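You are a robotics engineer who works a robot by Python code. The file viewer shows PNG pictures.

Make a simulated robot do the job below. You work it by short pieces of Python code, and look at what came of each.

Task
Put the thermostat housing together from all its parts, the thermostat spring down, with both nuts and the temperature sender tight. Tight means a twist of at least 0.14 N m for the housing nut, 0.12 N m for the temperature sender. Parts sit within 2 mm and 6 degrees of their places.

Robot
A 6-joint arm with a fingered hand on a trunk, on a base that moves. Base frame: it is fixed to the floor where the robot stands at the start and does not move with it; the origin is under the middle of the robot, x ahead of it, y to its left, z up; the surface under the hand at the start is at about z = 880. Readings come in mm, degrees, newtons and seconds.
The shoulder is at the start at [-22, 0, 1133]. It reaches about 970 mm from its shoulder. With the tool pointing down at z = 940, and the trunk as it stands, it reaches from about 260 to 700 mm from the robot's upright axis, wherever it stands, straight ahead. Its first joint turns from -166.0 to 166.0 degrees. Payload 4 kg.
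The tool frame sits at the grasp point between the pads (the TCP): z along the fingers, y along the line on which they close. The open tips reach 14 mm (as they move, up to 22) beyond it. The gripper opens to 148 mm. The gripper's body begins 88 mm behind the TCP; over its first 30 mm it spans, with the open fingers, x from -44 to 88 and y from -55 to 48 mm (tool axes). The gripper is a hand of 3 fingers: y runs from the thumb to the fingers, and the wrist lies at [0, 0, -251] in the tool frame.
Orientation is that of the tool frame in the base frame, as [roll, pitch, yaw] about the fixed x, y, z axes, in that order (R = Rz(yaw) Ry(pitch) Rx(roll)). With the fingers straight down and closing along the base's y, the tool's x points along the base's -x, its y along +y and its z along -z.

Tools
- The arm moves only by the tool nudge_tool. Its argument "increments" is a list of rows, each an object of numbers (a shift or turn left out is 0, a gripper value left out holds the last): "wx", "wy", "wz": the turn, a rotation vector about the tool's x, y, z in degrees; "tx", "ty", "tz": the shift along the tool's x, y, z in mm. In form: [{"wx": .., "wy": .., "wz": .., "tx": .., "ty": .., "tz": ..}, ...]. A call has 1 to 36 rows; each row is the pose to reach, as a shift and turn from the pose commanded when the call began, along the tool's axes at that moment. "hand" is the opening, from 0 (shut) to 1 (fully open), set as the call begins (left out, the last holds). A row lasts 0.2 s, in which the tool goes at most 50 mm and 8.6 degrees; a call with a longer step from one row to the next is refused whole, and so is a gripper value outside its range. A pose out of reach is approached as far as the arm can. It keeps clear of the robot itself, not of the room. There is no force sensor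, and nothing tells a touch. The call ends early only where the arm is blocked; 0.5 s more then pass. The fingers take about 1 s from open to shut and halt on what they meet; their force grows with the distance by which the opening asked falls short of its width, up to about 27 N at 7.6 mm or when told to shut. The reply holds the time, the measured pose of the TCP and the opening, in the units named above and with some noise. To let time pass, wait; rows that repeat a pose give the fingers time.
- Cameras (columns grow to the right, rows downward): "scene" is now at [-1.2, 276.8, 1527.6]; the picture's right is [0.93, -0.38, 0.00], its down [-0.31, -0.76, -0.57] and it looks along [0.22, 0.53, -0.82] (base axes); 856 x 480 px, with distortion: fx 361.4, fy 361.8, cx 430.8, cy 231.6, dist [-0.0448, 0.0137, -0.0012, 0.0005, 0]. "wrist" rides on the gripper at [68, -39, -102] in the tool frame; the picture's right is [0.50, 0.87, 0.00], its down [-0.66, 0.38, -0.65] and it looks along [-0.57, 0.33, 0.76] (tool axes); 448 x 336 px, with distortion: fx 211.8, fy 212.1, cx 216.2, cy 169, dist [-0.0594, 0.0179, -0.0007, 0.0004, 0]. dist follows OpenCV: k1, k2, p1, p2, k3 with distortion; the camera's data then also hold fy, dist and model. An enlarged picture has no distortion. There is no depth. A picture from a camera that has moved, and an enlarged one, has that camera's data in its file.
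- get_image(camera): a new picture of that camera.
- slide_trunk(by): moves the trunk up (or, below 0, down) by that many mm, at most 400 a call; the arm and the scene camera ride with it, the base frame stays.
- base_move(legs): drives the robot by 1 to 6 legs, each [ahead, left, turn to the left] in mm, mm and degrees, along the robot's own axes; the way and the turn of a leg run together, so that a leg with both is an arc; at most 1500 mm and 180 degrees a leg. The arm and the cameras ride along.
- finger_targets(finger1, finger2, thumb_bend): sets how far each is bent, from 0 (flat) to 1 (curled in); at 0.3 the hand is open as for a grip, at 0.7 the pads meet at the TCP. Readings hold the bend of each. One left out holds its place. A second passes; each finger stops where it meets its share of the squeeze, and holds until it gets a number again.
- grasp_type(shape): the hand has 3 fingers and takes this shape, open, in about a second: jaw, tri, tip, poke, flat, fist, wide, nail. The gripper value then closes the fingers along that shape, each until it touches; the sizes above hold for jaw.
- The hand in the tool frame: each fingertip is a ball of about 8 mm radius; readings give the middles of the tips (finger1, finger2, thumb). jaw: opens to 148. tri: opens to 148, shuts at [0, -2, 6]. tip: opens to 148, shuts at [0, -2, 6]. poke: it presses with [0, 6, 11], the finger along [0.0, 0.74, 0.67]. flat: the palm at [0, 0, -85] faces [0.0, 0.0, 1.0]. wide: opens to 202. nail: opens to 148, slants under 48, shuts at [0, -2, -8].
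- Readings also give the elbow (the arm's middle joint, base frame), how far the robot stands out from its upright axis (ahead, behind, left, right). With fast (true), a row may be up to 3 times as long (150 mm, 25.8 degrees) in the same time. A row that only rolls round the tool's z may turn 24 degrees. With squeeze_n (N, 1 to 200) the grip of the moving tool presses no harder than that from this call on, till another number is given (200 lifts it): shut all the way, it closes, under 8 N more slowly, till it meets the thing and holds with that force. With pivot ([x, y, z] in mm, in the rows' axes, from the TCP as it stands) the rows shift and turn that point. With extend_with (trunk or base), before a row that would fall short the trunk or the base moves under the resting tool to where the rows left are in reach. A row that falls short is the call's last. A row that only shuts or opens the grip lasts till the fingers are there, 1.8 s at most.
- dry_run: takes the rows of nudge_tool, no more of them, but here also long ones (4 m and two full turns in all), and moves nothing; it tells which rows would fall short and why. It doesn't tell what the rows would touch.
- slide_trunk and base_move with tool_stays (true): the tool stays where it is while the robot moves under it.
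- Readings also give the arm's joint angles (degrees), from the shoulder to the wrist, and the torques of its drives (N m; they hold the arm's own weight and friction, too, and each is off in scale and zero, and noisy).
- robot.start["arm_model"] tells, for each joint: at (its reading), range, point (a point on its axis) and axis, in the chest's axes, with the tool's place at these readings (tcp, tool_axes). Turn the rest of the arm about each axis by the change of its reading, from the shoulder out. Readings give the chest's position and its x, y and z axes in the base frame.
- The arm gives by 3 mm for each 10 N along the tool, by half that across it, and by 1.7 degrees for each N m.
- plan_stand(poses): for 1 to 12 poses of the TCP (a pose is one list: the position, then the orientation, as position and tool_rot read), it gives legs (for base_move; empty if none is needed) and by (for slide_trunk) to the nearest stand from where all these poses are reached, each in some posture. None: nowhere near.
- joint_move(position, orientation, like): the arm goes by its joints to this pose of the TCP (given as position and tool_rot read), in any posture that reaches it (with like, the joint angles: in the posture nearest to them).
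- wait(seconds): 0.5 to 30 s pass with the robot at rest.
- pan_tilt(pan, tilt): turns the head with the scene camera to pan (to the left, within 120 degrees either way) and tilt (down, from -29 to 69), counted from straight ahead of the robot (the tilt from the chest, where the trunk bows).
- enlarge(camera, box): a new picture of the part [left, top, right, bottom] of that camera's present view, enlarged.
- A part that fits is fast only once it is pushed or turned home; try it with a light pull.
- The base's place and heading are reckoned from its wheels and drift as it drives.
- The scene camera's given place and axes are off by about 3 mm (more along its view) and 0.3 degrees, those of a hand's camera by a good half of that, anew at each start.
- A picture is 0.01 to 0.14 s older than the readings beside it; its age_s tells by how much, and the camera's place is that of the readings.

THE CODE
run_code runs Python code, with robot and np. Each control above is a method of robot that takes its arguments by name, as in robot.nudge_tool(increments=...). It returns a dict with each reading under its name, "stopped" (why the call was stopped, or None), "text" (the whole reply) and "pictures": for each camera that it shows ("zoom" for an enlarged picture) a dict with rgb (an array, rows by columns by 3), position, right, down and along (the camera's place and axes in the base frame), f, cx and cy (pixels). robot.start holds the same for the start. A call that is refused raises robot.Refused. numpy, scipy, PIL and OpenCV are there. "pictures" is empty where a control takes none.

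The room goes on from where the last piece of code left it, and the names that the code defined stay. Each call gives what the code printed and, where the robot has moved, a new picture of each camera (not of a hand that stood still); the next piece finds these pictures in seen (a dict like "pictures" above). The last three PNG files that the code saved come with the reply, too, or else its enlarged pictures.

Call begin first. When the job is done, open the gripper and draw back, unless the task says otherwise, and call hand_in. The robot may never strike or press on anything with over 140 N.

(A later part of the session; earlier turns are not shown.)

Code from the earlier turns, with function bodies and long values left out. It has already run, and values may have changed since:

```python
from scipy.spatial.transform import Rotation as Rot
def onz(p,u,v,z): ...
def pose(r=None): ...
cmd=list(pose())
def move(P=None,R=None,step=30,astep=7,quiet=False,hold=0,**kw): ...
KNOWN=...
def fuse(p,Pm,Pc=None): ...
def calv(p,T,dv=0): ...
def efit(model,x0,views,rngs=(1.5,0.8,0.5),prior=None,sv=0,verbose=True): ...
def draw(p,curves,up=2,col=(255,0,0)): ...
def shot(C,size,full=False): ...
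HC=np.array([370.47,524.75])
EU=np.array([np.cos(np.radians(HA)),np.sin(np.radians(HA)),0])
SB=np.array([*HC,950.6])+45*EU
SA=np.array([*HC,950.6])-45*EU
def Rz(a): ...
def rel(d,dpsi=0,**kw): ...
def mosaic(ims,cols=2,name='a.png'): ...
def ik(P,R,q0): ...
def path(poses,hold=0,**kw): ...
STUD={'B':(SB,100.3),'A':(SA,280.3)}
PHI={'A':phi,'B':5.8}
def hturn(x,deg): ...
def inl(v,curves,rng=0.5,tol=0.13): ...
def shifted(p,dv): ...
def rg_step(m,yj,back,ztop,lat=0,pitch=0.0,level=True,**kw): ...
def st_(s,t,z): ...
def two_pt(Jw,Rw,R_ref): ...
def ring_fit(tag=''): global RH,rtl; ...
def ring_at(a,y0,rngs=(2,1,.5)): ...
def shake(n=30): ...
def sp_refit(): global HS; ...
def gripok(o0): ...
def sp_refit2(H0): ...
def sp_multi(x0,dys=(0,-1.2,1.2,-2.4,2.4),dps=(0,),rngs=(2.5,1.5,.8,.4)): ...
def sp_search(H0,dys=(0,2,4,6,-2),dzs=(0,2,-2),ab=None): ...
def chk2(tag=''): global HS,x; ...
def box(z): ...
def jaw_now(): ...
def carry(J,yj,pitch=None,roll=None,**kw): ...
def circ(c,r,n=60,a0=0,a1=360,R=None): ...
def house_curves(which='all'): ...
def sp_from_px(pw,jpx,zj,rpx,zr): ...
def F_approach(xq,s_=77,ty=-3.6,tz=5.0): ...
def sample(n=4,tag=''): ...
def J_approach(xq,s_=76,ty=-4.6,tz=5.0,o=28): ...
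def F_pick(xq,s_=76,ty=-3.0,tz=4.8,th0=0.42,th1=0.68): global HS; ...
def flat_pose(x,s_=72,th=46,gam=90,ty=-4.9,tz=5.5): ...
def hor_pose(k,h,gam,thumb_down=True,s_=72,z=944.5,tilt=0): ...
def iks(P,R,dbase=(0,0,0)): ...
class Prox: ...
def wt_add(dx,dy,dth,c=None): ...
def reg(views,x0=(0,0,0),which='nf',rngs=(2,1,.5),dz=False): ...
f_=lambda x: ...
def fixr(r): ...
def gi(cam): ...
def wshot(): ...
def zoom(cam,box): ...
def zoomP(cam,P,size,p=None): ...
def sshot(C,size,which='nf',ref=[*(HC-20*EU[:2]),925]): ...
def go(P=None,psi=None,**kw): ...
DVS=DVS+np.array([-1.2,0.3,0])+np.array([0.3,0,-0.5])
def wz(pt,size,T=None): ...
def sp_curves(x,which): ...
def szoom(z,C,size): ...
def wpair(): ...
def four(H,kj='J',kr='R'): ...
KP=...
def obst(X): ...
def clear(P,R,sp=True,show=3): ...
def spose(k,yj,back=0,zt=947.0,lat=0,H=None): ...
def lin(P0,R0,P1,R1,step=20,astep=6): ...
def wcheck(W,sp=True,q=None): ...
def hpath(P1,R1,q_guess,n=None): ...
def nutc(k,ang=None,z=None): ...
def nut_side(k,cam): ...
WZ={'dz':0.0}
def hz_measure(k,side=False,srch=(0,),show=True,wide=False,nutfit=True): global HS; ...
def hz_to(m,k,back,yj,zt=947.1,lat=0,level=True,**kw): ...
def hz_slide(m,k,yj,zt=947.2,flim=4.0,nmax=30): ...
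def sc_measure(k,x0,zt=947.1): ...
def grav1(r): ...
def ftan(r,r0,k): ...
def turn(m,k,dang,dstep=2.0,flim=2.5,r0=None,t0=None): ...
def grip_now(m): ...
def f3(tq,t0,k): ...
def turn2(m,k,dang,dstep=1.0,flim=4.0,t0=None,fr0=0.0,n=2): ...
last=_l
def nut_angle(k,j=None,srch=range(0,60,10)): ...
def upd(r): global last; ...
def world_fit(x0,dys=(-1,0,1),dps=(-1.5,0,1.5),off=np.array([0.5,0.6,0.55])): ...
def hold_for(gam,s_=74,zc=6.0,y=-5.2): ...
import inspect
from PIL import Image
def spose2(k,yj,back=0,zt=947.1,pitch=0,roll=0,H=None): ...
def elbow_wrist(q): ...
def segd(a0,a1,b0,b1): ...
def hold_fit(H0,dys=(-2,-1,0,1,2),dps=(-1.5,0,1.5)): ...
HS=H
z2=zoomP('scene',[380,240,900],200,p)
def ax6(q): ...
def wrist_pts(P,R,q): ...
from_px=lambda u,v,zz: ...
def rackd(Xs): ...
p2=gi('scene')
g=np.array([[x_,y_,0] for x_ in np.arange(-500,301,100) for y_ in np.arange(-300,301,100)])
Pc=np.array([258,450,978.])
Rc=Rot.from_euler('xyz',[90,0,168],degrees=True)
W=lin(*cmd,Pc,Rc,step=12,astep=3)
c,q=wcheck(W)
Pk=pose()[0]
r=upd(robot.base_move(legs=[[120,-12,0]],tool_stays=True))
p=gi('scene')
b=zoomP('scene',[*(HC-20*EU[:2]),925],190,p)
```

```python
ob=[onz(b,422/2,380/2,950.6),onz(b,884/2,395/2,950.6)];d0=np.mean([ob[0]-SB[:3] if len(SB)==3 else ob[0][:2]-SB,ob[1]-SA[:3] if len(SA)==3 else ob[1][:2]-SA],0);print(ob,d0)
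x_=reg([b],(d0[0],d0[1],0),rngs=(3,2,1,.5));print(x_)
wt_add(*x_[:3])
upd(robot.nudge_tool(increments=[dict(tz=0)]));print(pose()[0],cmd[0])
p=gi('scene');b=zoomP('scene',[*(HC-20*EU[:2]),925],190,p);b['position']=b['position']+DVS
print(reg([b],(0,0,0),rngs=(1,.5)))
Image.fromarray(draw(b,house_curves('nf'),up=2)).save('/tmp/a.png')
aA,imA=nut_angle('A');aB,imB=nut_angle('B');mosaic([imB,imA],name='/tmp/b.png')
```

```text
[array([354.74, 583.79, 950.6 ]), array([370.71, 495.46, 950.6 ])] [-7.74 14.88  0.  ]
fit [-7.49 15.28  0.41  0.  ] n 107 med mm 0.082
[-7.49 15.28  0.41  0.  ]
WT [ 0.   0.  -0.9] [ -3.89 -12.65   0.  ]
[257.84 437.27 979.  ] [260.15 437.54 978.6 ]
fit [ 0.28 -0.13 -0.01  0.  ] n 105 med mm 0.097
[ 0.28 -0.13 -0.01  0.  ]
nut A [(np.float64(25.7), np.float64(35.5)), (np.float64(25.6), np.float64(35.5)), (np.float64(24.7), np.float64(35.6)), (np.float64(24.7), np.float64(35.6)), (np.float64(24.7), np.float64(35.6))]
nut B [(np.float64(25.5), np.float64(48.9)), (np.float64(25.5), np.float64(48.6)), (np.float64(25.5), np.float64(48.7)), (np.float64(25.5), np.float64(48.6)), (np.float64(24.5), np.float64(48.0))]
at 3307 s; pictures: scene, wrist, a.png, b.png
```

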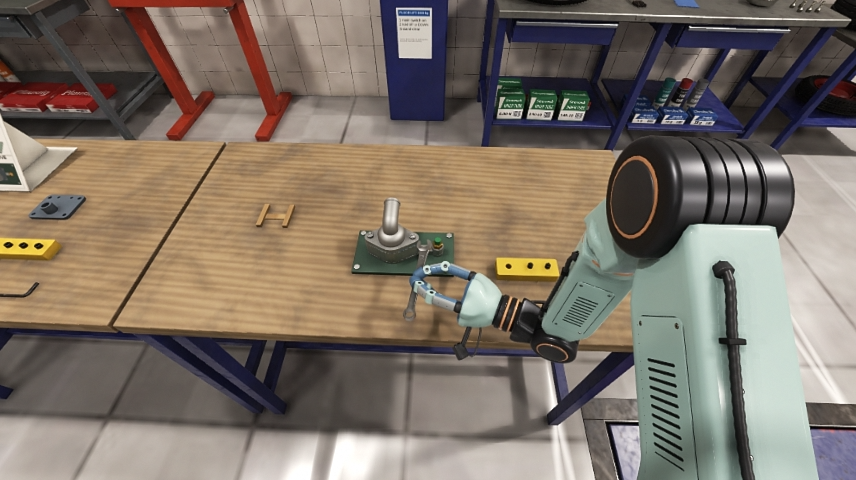

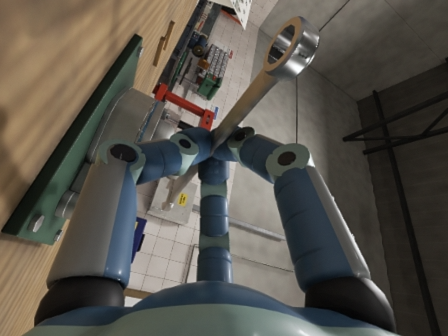

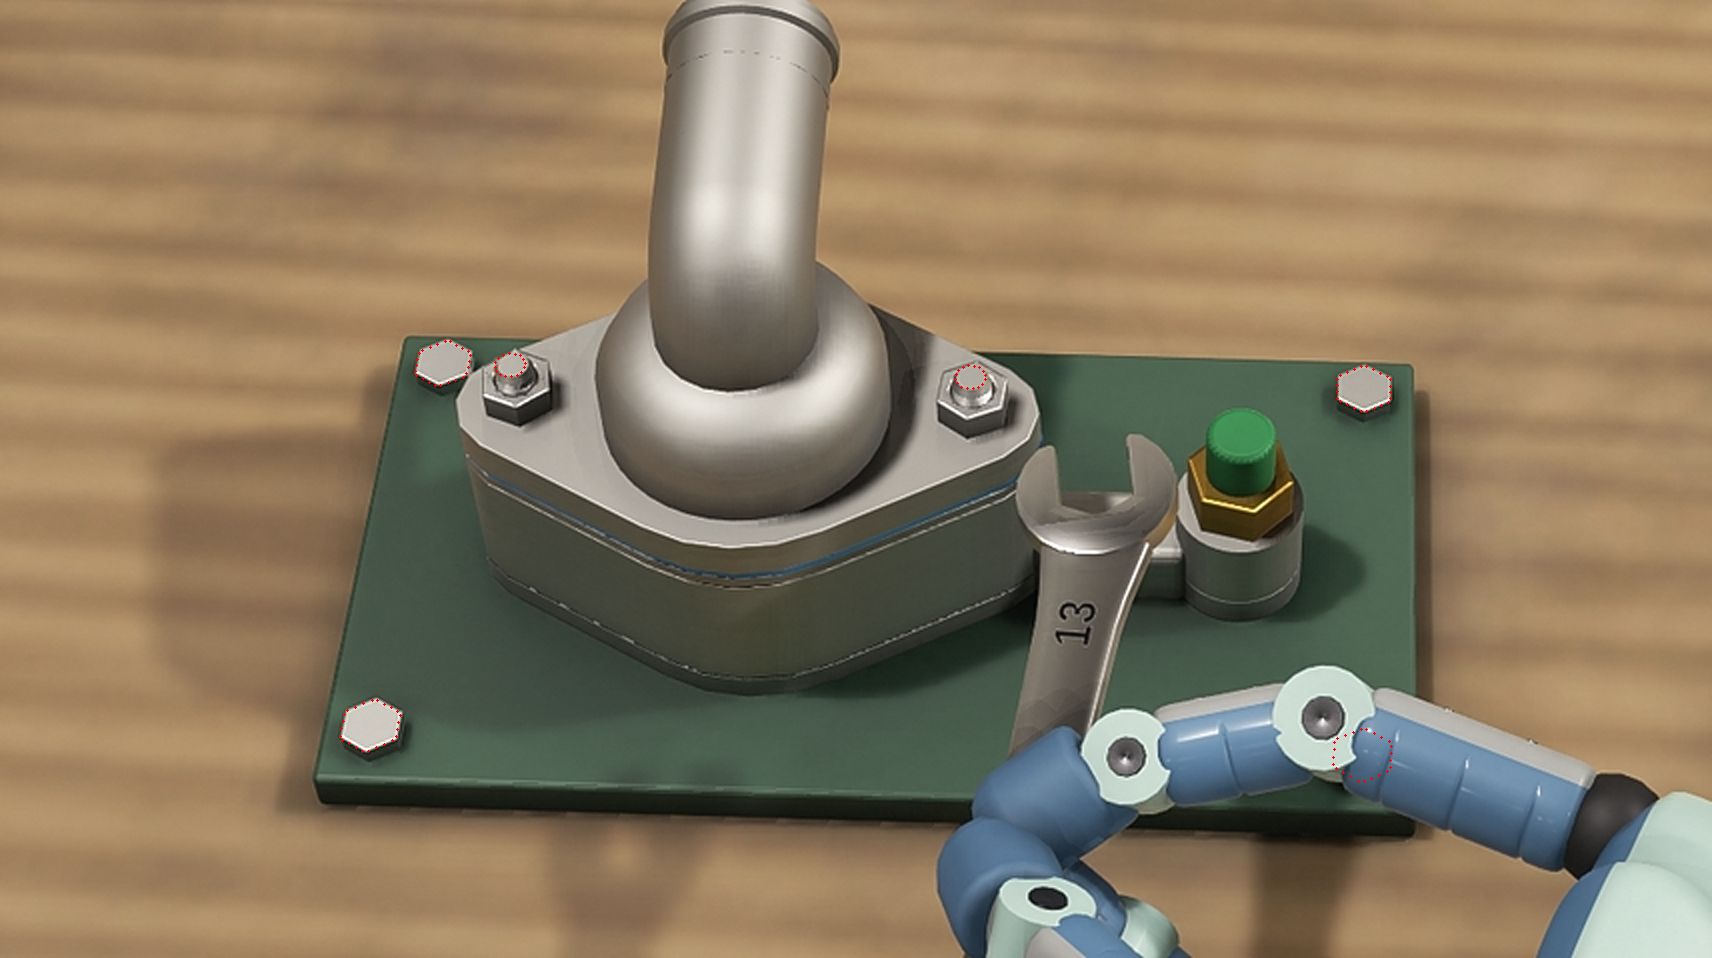

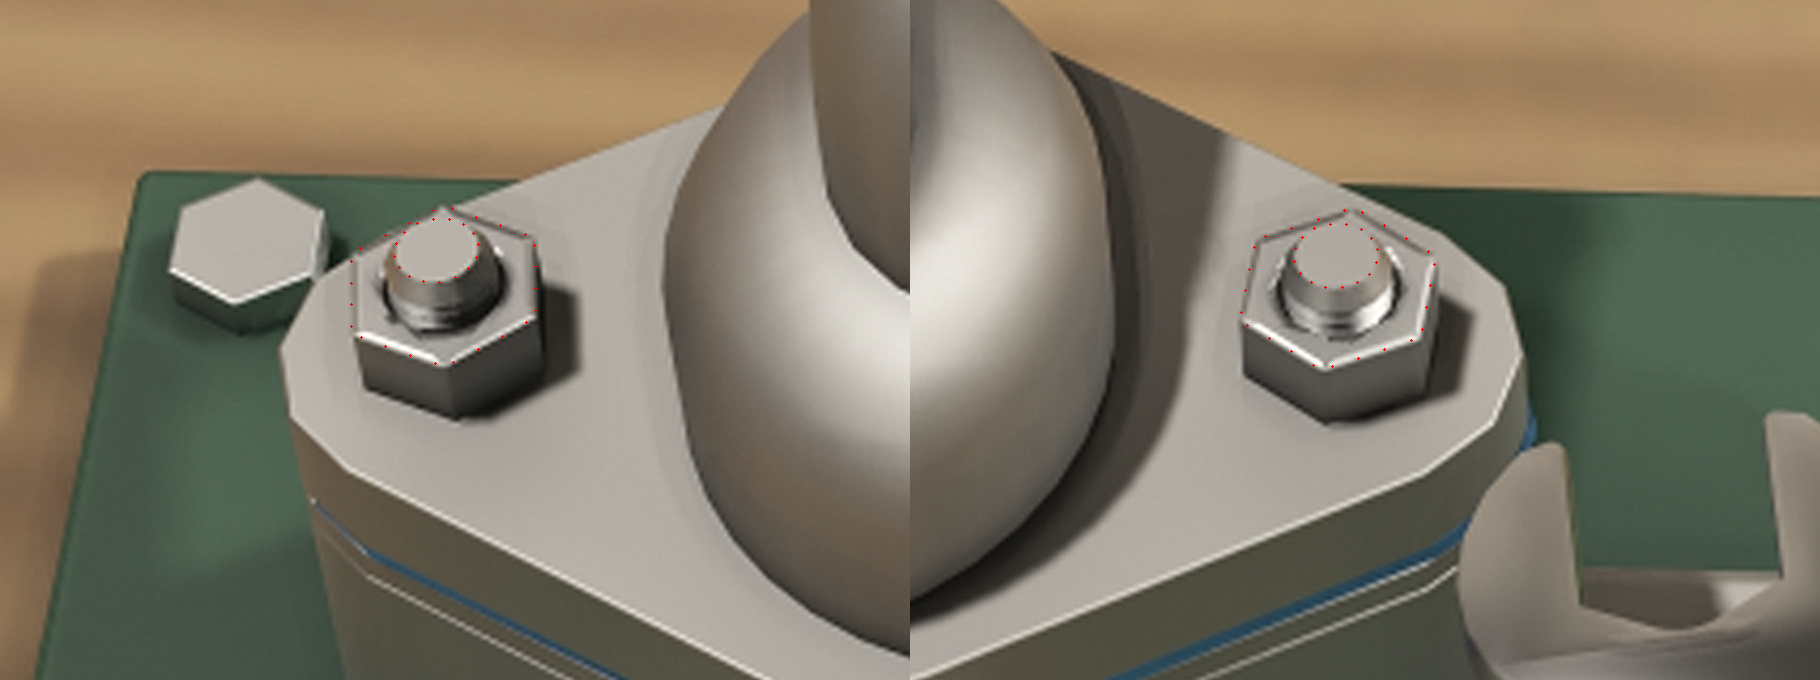

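```python
PHI['A']=35.5;PHI['B']=48.7
Ps=[];Rs=[]
for i in range(8):
    upd(robot.nudge_tool(increments=[dict(tz=0)]));Ps.append(pose()[0]);Rs.append(pose()[1].as_quat())
cmd[0]=np.mean(Ps,0);cmd[1]=Rot.from_quat(Rs).mean();print(cmd[0],np.std(Ps,0),cmd[1].as_euler('xyz',degrees=True))
KP['box']=([0,0,-205],41);KP['wrist']=([0,0,-251],49);KP['flange']=([0,0,-160],34)
H,ims=hold_fit(HS);HS=H;k='A';S=STUD[k][0];PIT=9
P1,R1=spose2('A',65.5,28,972,PIT);P2,R2=spose2('A',65.5,26,950,PIT)
W=lin(*cmd,P1,R1,step=12,astep=3)+lin(P1,R1,P2,R2,step=6);c,q=wcheck(W);print(q.round(),clear(P2,R2),R2.as_euler('xyz',degrees=True))
for roll in (0,3):
    row=[]
    for h in (160,170,200,205,210,215,220,225,230):
        Pq,Rq=spose2('A',h-164.6,0,947.6,PIT,roll);c_=clear(Pq,Rq,2,1)[0];row.append('%d:%s %s/%s'%(h,c_[0],c_[1],c_[2]))
    print(roll,' | '.join(row))
```

```text
[257.84 437.34 979.  ] [0.   0.04 0.  ] [ 90.   -0.3 167.6]
(34, 67) rpy [-5.4  0.2 18.7] s 81.1 [ 0.  -4.9  5. ] gamma 74.3 jaw [-78.   -1.3  27.1] up [0.05 0.99 0.08] 6.9
worst (-1.7, 'sp0', 'house', [320.0, 392.0, 966.0]) q min [ -10.   47.    0.   70. -113. -107.    2.] max [ -5.  65.   0. 124. -70. -87.  46.] min TCP x 262.0
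[  -6.   65.    0.   70. -113. -106.   46.] [(-1.7, 'sp0', 'house'), (11.8, 'sp0', 'sender'), (13.6, 'body', 'rack')] [  90.    -10.59 -145.99]
0 160:4.8 sp35/house | 170:8.4 sp35/house | 200:15.2 sp35/house | 205:9.1 wrist/rack | 210:-1.6 wrist/rack | 215:-2.8 wrist/rack | 220:4.5 wrist/rack | 225:14.8 body/rack | 230:14.3 body/rack
3 160:4.9 sp35/dome | 170:8.6 sp35/house | 200:15.4 sp35/house | 205:2.8 wrist/rack | 210:-10.8 wrist/rack | 215:-13.0 wrist/rack | 220:-5.2 wrist/rack | 225:10.8 wrist/rack | 230:10.3 body/rack
at 3309 s; pictures: scene, wrist, 6749_zoom.png, 6750_zoom.png
```

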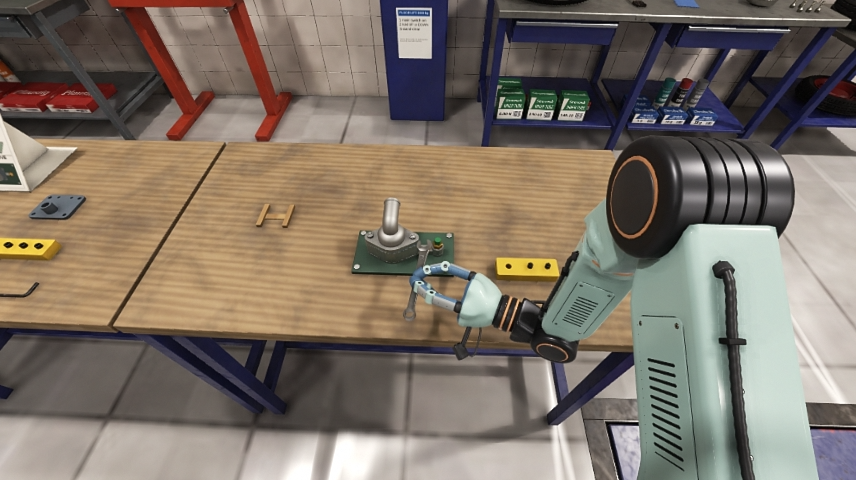

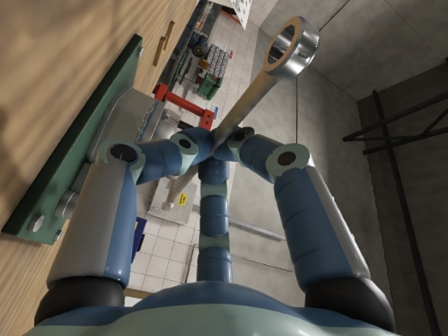

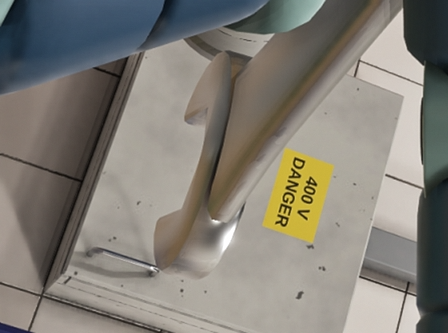

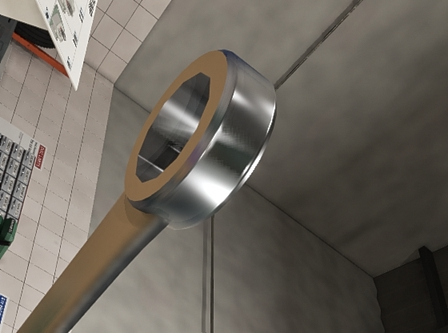

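```python
PIT=10;ROL=-1.5
P1,R1=spose2('A',65.5,30,975,PIT,ROL);P2,R2=spose2('A',65.5,28,953,PIT,ROL)
W=lin(*cmd,P1,R1,step=10,astep=2.5)+lin(P1,R1,P2,R2,step=5);c,q=wcheck(W,sp=2);assert c>8
path(W,hold=3);print(last['joint angles'],pose()[0]-cmd[0],last['opening'])
H,ims=hold_fit(HS);HS=H
WZ['off']=np.zeros(3)
m=hz_measure('A',side=False,wide=True);mosaic(m['ims'])
```

```text
worst (20.4, 'thb', 'rack', [319.0, 390.0, 970.0]) q min [ -10.   47.    0.   71. -114. -106.    2.] max [ -5.  63.   0. 125. -69. -87.  47.] min TCP x 261.0
[-5.7, 63.4, 0.0, 70.8, -114.1, -105.2, 45.7] [2.37 0.37 0.49] 6.9
(34, 65) rpy [-1.7  9.7 65.4] s 81.2 [ 0.  -4.9  5.1] gamma 74.1 jaw [-78.   -0.9  27.4] up [0.05 0.99 0.08] 6.9
jaw [-28.13  -0.03 952.92] rpy [-1.7  9.7 65.5] | nut 35.2 | sc 24 52 57 (34, 66) off [-1.3  0.1  0.1] | tool jaw [-77.9  -0.9  27.4] grip [-8.8 -4.6  7.6] 6.9
at 3315 s; pictures: scene, wrist, a.png
```

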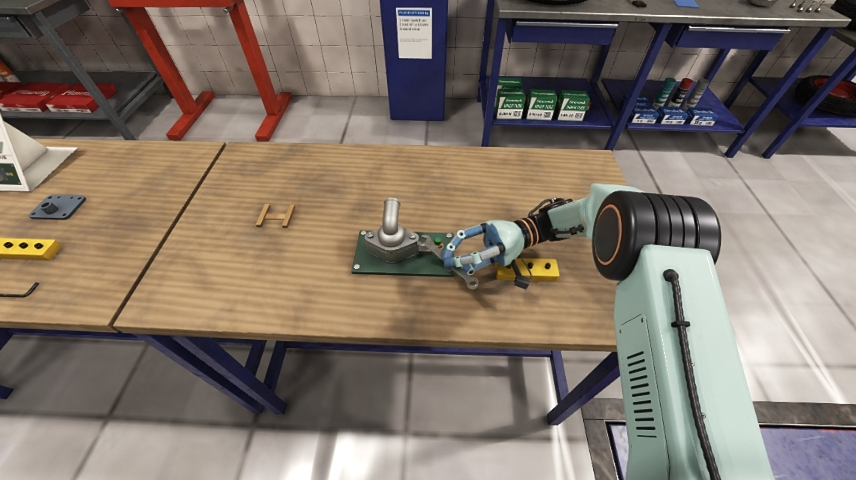

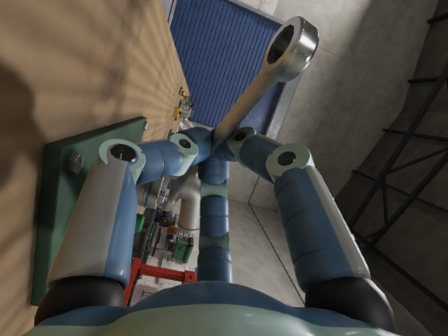

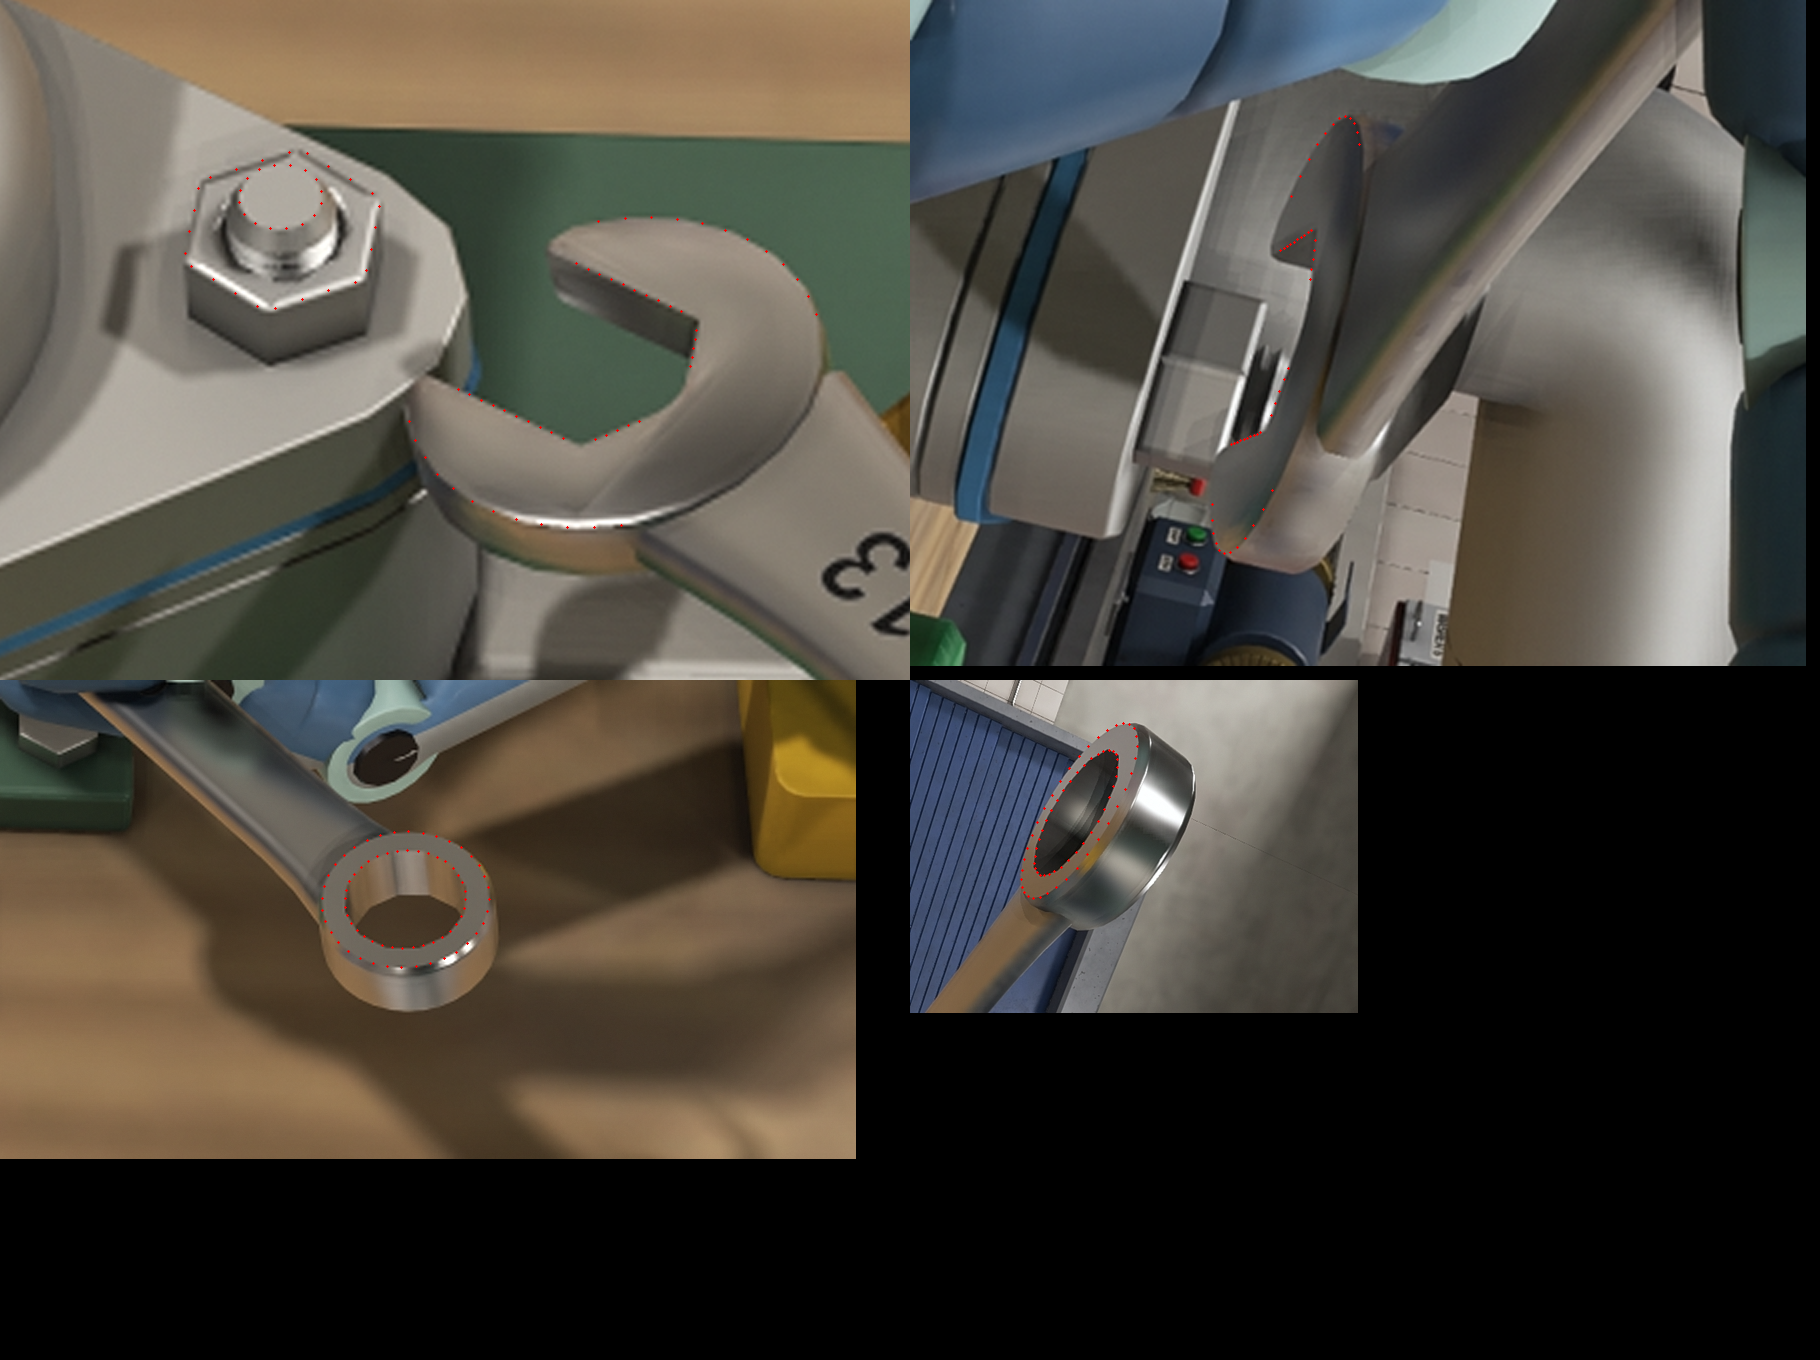

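```python
def hz_to2(m,k,back,yj,zt=947.8,lat=0,pit=None,rol=None,**kw):
    pit=PIT if pit is None else pit;rol=ROL if rol is None else rol
    S=STUD[k][0];J=np.array([S[0],S[1],zt])+Rz(yj).apply([-back,lat,0]);x=m['x'];Rj=Rot.from_rotvec(x[3:],degrees=True)
    D=Rot.from_euler('xyz',[rol,pit,yj],degrees=True)*Rj.inv()
    P_,R_=J+D.apply(cmd[0]-x[:3]),D*cmd[1];c=clear(P_,R_,2,1)[0];assert c[0]>2,c
    kw.setdefault('step',3);kw.setdefault('astep',3);kw.setdefault('hold',2);return move(P_,R_,quiet=True,**kw)
hz_to2(m,'A',23,65.4,949.5)
m=hz_measure('A',side=True);mosaic(m['ims'])
```

```text
side 16 [ 2.1 -0.3]
jaw [-23.91   1.75 950.5 ] rpy [-1.2 10.  65.6] | nut 36.1 | sc 27 51 60 (42, 63) off [-2.  -0.3  0. ] | tool jaw [-78.   -0.9  27.3] grip [-8.8 -4.6  7.5] 6.9
at 3316 s; pictures: scene, wrist, a.png
```

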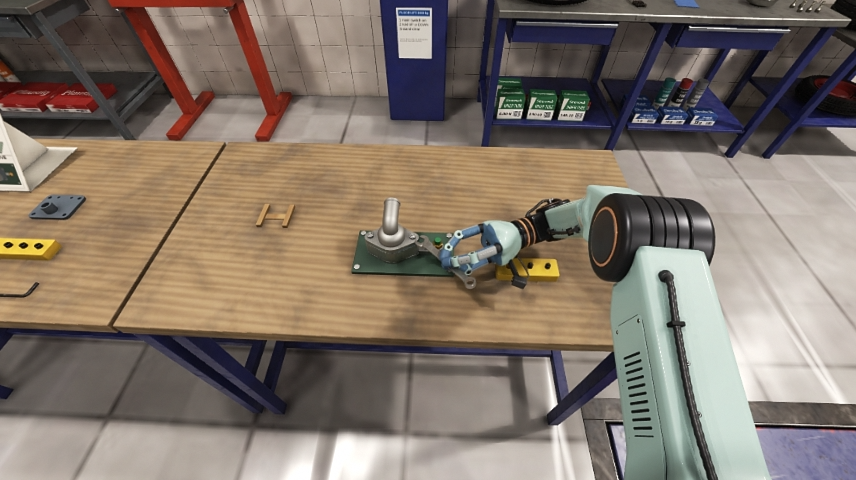

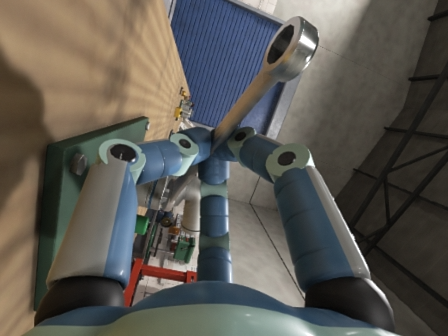

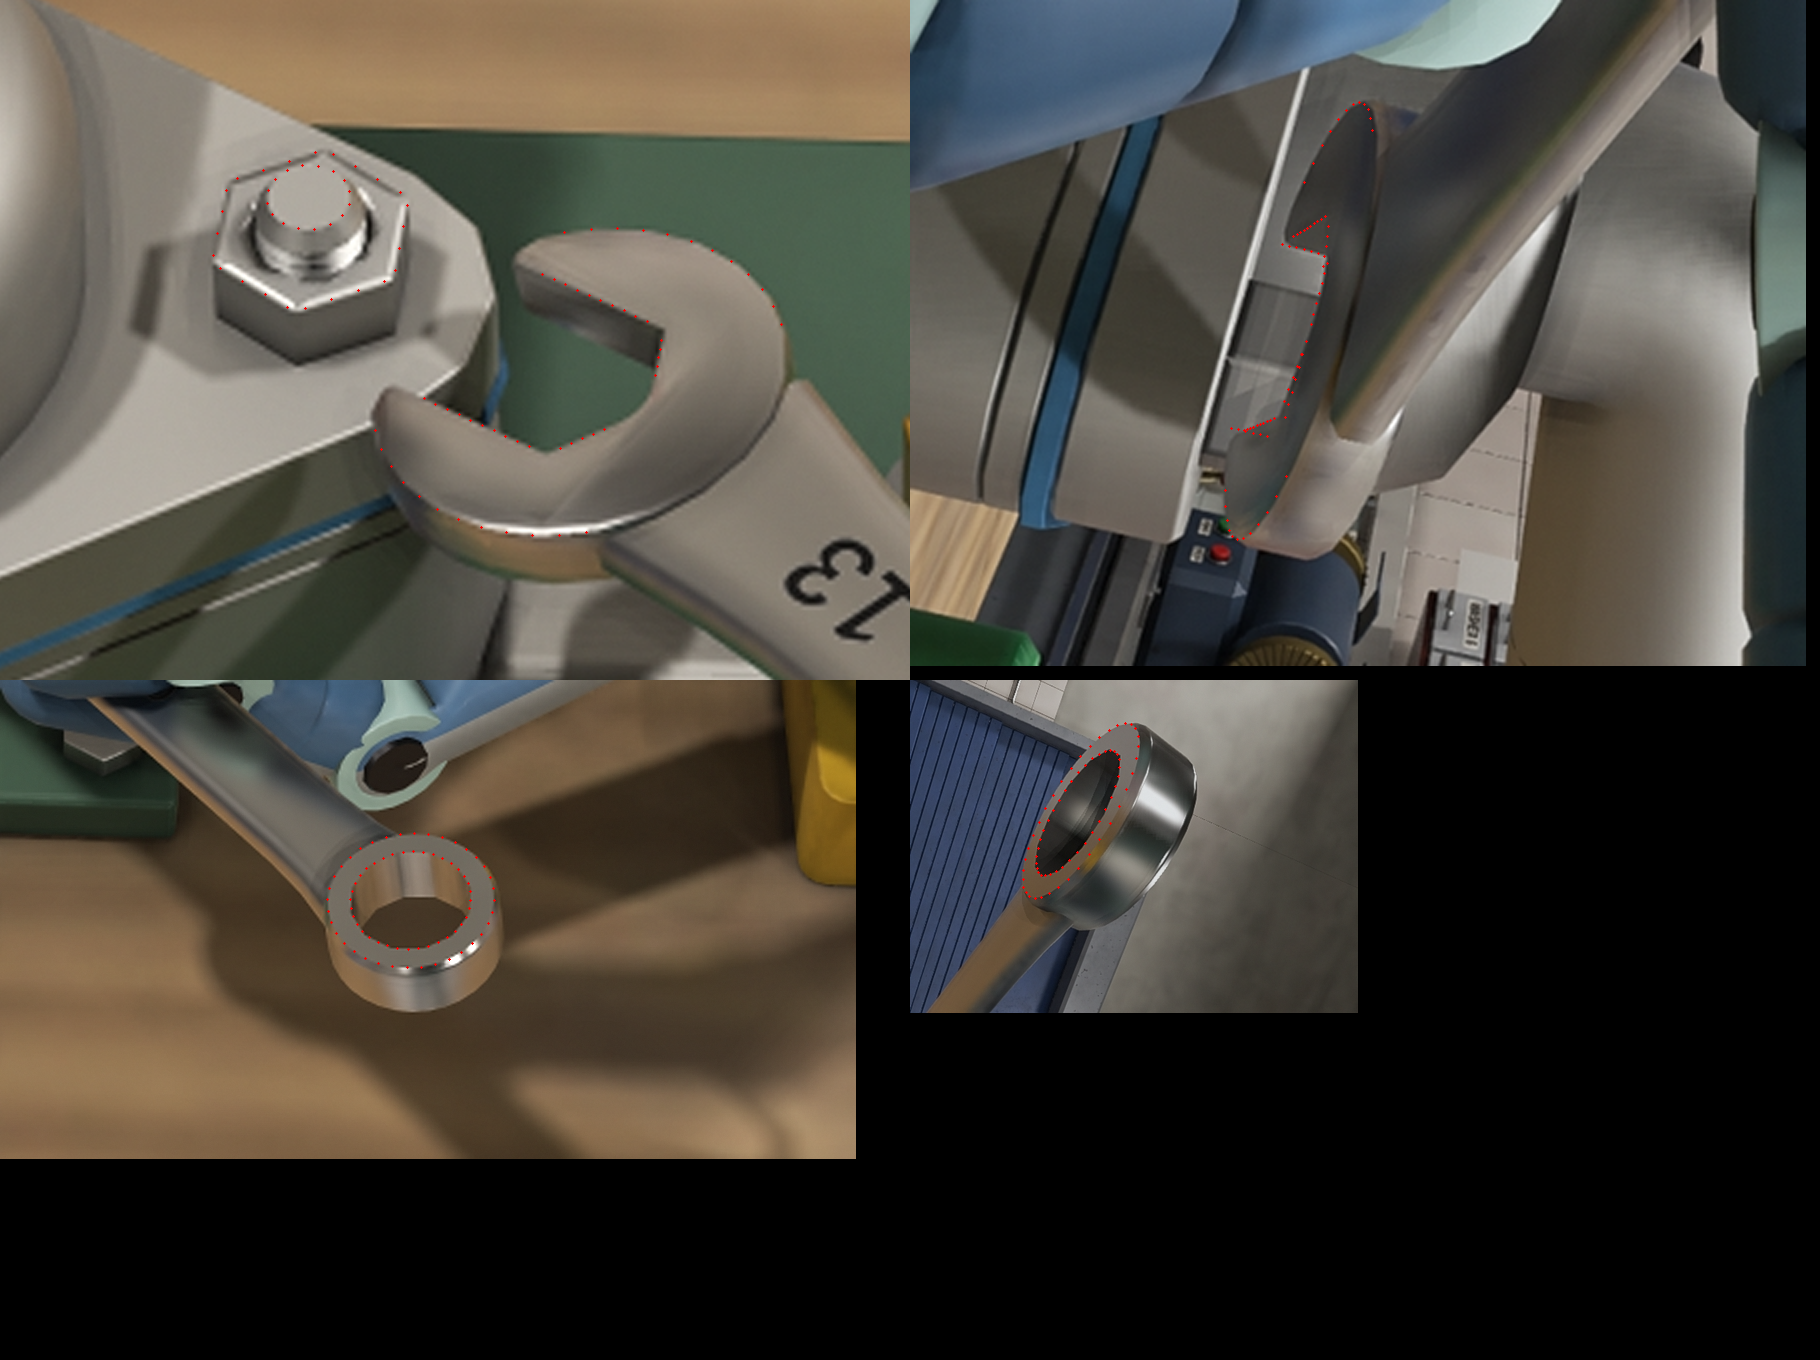

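```python
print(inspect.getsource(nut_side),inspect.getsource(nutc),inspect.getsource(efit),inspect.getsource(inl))
rel([0,0,2.5],quiet=True,hold=2)
a=shot([SA[0],SA[1],944],30);cs,n=nut_side('A',a['position']);print(n,a['position'],a['along'])
Image.fromarray(draw(a,cs,up=3)).save('/tmp/a.png')
```

```text
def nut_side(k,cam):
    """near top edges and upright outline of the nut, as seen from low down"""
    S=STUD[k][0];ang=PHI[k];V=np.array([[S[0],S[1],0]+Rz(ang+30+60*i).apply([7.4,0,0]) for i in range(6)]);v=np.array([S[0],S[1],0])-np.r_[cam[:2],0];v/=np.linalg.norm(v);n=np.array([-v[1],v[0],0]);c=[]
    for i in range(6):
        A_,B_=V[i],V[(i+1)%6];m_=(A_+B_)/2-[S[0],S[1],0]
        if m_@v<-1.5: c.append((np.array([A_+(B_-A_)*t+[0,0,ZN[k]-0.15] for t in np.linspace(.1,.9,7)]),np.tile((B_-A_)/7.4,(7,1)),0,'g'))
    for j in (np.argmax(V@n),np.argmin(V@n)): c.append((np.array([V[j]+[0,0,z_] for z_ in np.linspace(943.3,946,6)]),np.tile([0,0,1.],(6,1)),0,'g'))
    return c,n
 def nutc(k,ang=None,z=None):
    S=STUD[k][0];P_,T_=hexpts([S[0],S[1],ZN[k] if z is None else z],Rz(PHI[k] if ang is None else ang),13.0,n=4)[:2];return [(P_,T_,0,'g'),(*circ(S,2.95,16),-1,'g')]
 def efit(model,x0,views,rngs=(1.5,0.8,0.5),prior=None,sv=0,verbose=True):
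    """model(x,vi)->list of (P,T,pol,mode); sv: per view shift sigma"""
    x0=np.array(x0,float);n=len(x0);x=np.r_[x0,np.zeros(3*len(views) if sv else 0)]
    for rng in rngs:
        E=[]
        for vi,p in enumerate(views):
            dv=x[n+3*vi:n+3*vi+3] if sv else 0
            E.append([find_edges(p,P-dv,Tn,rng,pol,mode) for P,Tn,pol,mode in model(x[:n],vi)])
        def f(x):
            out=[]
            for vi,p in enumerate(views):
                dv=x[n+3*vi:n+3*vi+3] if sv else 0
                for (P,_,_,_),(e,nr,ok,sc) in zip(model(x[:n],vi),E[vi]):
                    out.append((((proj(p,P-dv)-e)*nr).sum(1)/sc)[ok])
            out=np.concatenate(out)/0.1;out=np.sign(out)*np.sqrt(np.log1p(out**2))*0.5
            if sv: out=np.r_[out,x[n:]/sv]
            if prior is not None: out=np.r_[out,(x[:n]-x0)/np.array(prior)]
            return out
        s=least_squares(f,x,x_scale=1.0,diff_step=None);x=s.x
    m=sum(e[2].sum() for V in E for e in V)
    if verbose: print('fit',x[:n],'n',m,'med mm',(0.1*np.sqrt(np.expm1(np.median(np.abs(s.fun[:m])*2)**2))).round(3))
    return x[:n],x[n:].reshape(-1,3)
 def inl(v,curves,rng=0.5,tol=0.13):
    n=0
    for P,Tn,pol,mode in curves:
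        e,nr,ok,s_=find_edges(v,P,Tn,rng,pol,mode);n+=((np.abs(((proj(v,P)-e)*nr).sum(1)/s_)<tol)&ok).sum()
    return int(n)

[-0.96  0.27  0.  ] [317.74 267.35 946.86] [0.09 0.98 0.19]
at 3316 s; pictures: scene, wrist, a.png
```

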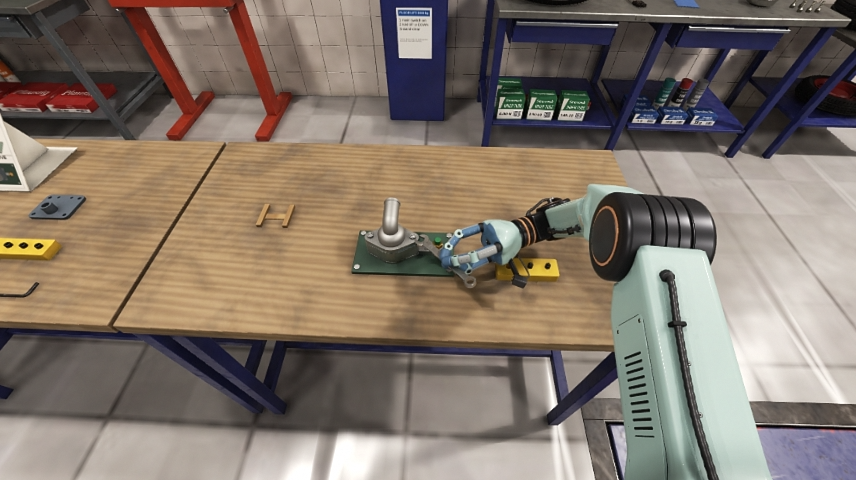

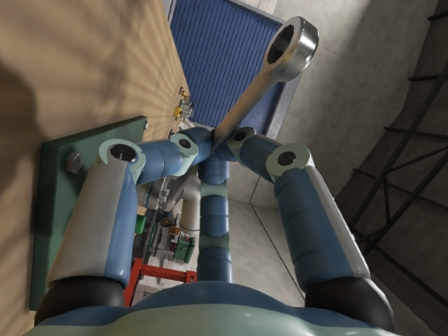

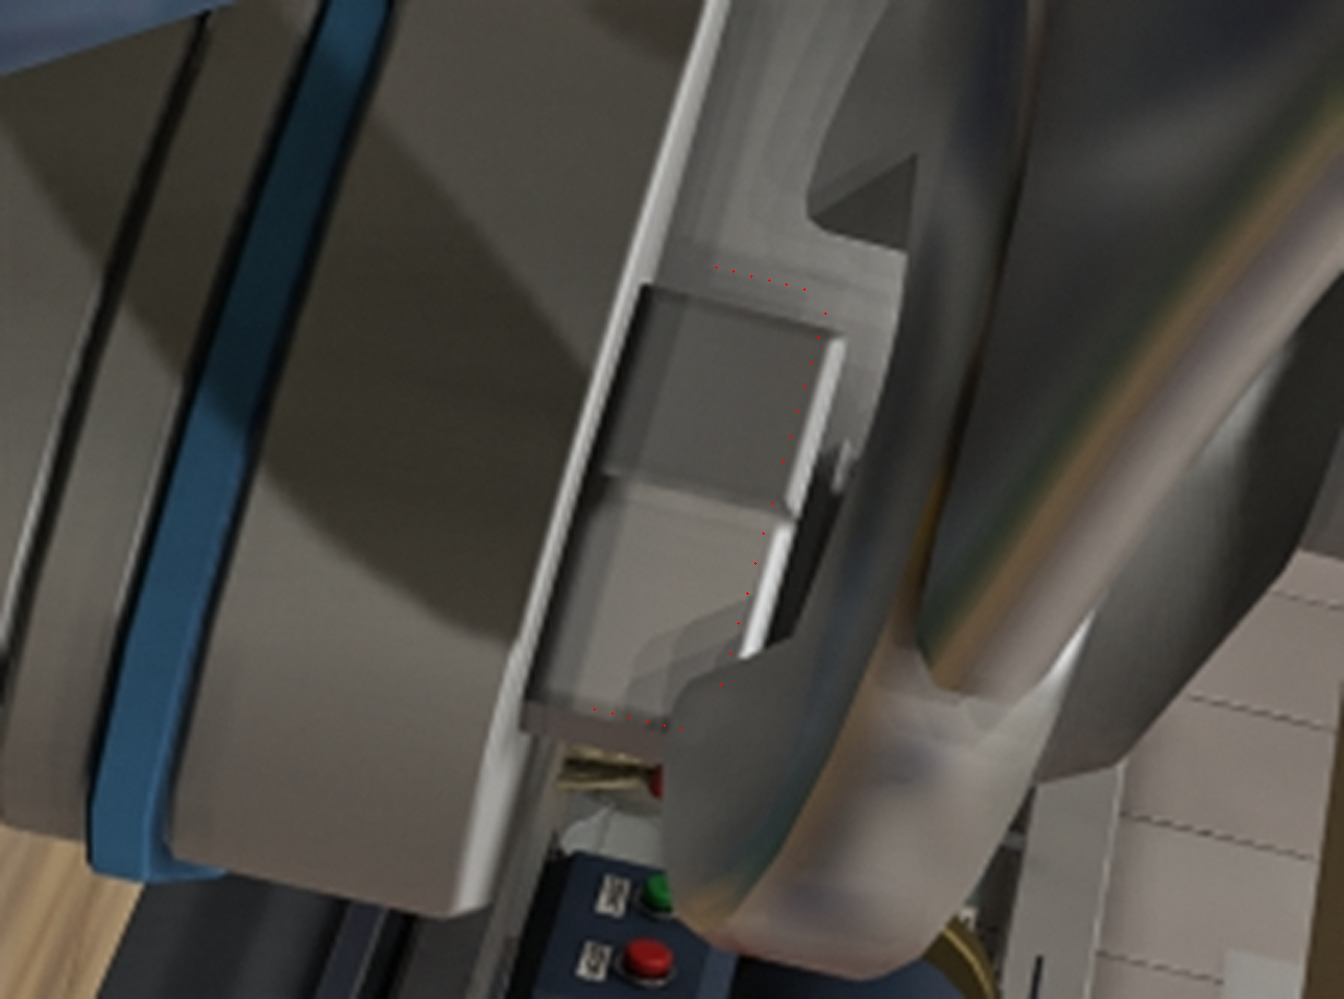

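```python
def side_fit(a,k,d0=(-1.15,.85),top=True):
    cs,n=nut_side(k,a['position']);S=STUD[k][0];V=np.array([[S[0],S[1],0]+Rz(PHI[k]+30+60*i).apply([7.4,0,0]) for i in range(6)])
    cs=cs[:-2] if top else []
    for j in (np.argmax(V@n),np.argmin(V@n)): cs.append((np.array([V[j]+[0,0,z_] for z_ in np.linspace(941,943.0 if not top else 945,6)]),np.tile([0,0,1.],(6,1)),0,'g'))
    mv=lambda y:[(P+y[0]*n+[0,0,y[1]],T_,p_,m_) for P,T_,p_,m_ in cs]
    d,_=efit(lambda y,vi:mv(y),d0,[a],rngs=(.7,.4),prior=[1,.6],verbose=False);return d,inl(a,mv(d),.5,.15),n,mv(d)
d,sc,n,cs=side_fit(a,'A');print(d,sc)
WZ['dz']=0.75
m=hz_measure('A');d,sc,n,cs=side_fit(m['a'],'A');print(d,sc,'scene lateral',-WZ['off'][:2]@n[:2])
hz_to2(m,'A',18,65.5,947.9)
m=hz_measure('A');mosaic(m['ims'])
```

```text
[-1.    0.85] 15
jaw [-23.26   0.85 951.86] rpy [-1.3  9.9 65.5] | nut 36.0 | sc 27 53 61 (41, 64) off [-1.2 -0.3 -0.1] | tool jaw [-77.9  -0.9  27.3] grip [-8.8 -4.6  7.5] 6.9
[-1.02  0.84] 15 scene lateral -1.0849011427854174
jaw [-17.62   0.29 948.08] rpy [-4.  10.5 65.8] | nut 35.9 | sc 27 51 58 (38, 59) off [-0.9  0.2 -0.1] | tool jaw [-77.7  -0.3  27.9] grip [-8.7 -4.6  7.6] 6.9
at 3318 s; pictures: scene, wrist, a.png
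```

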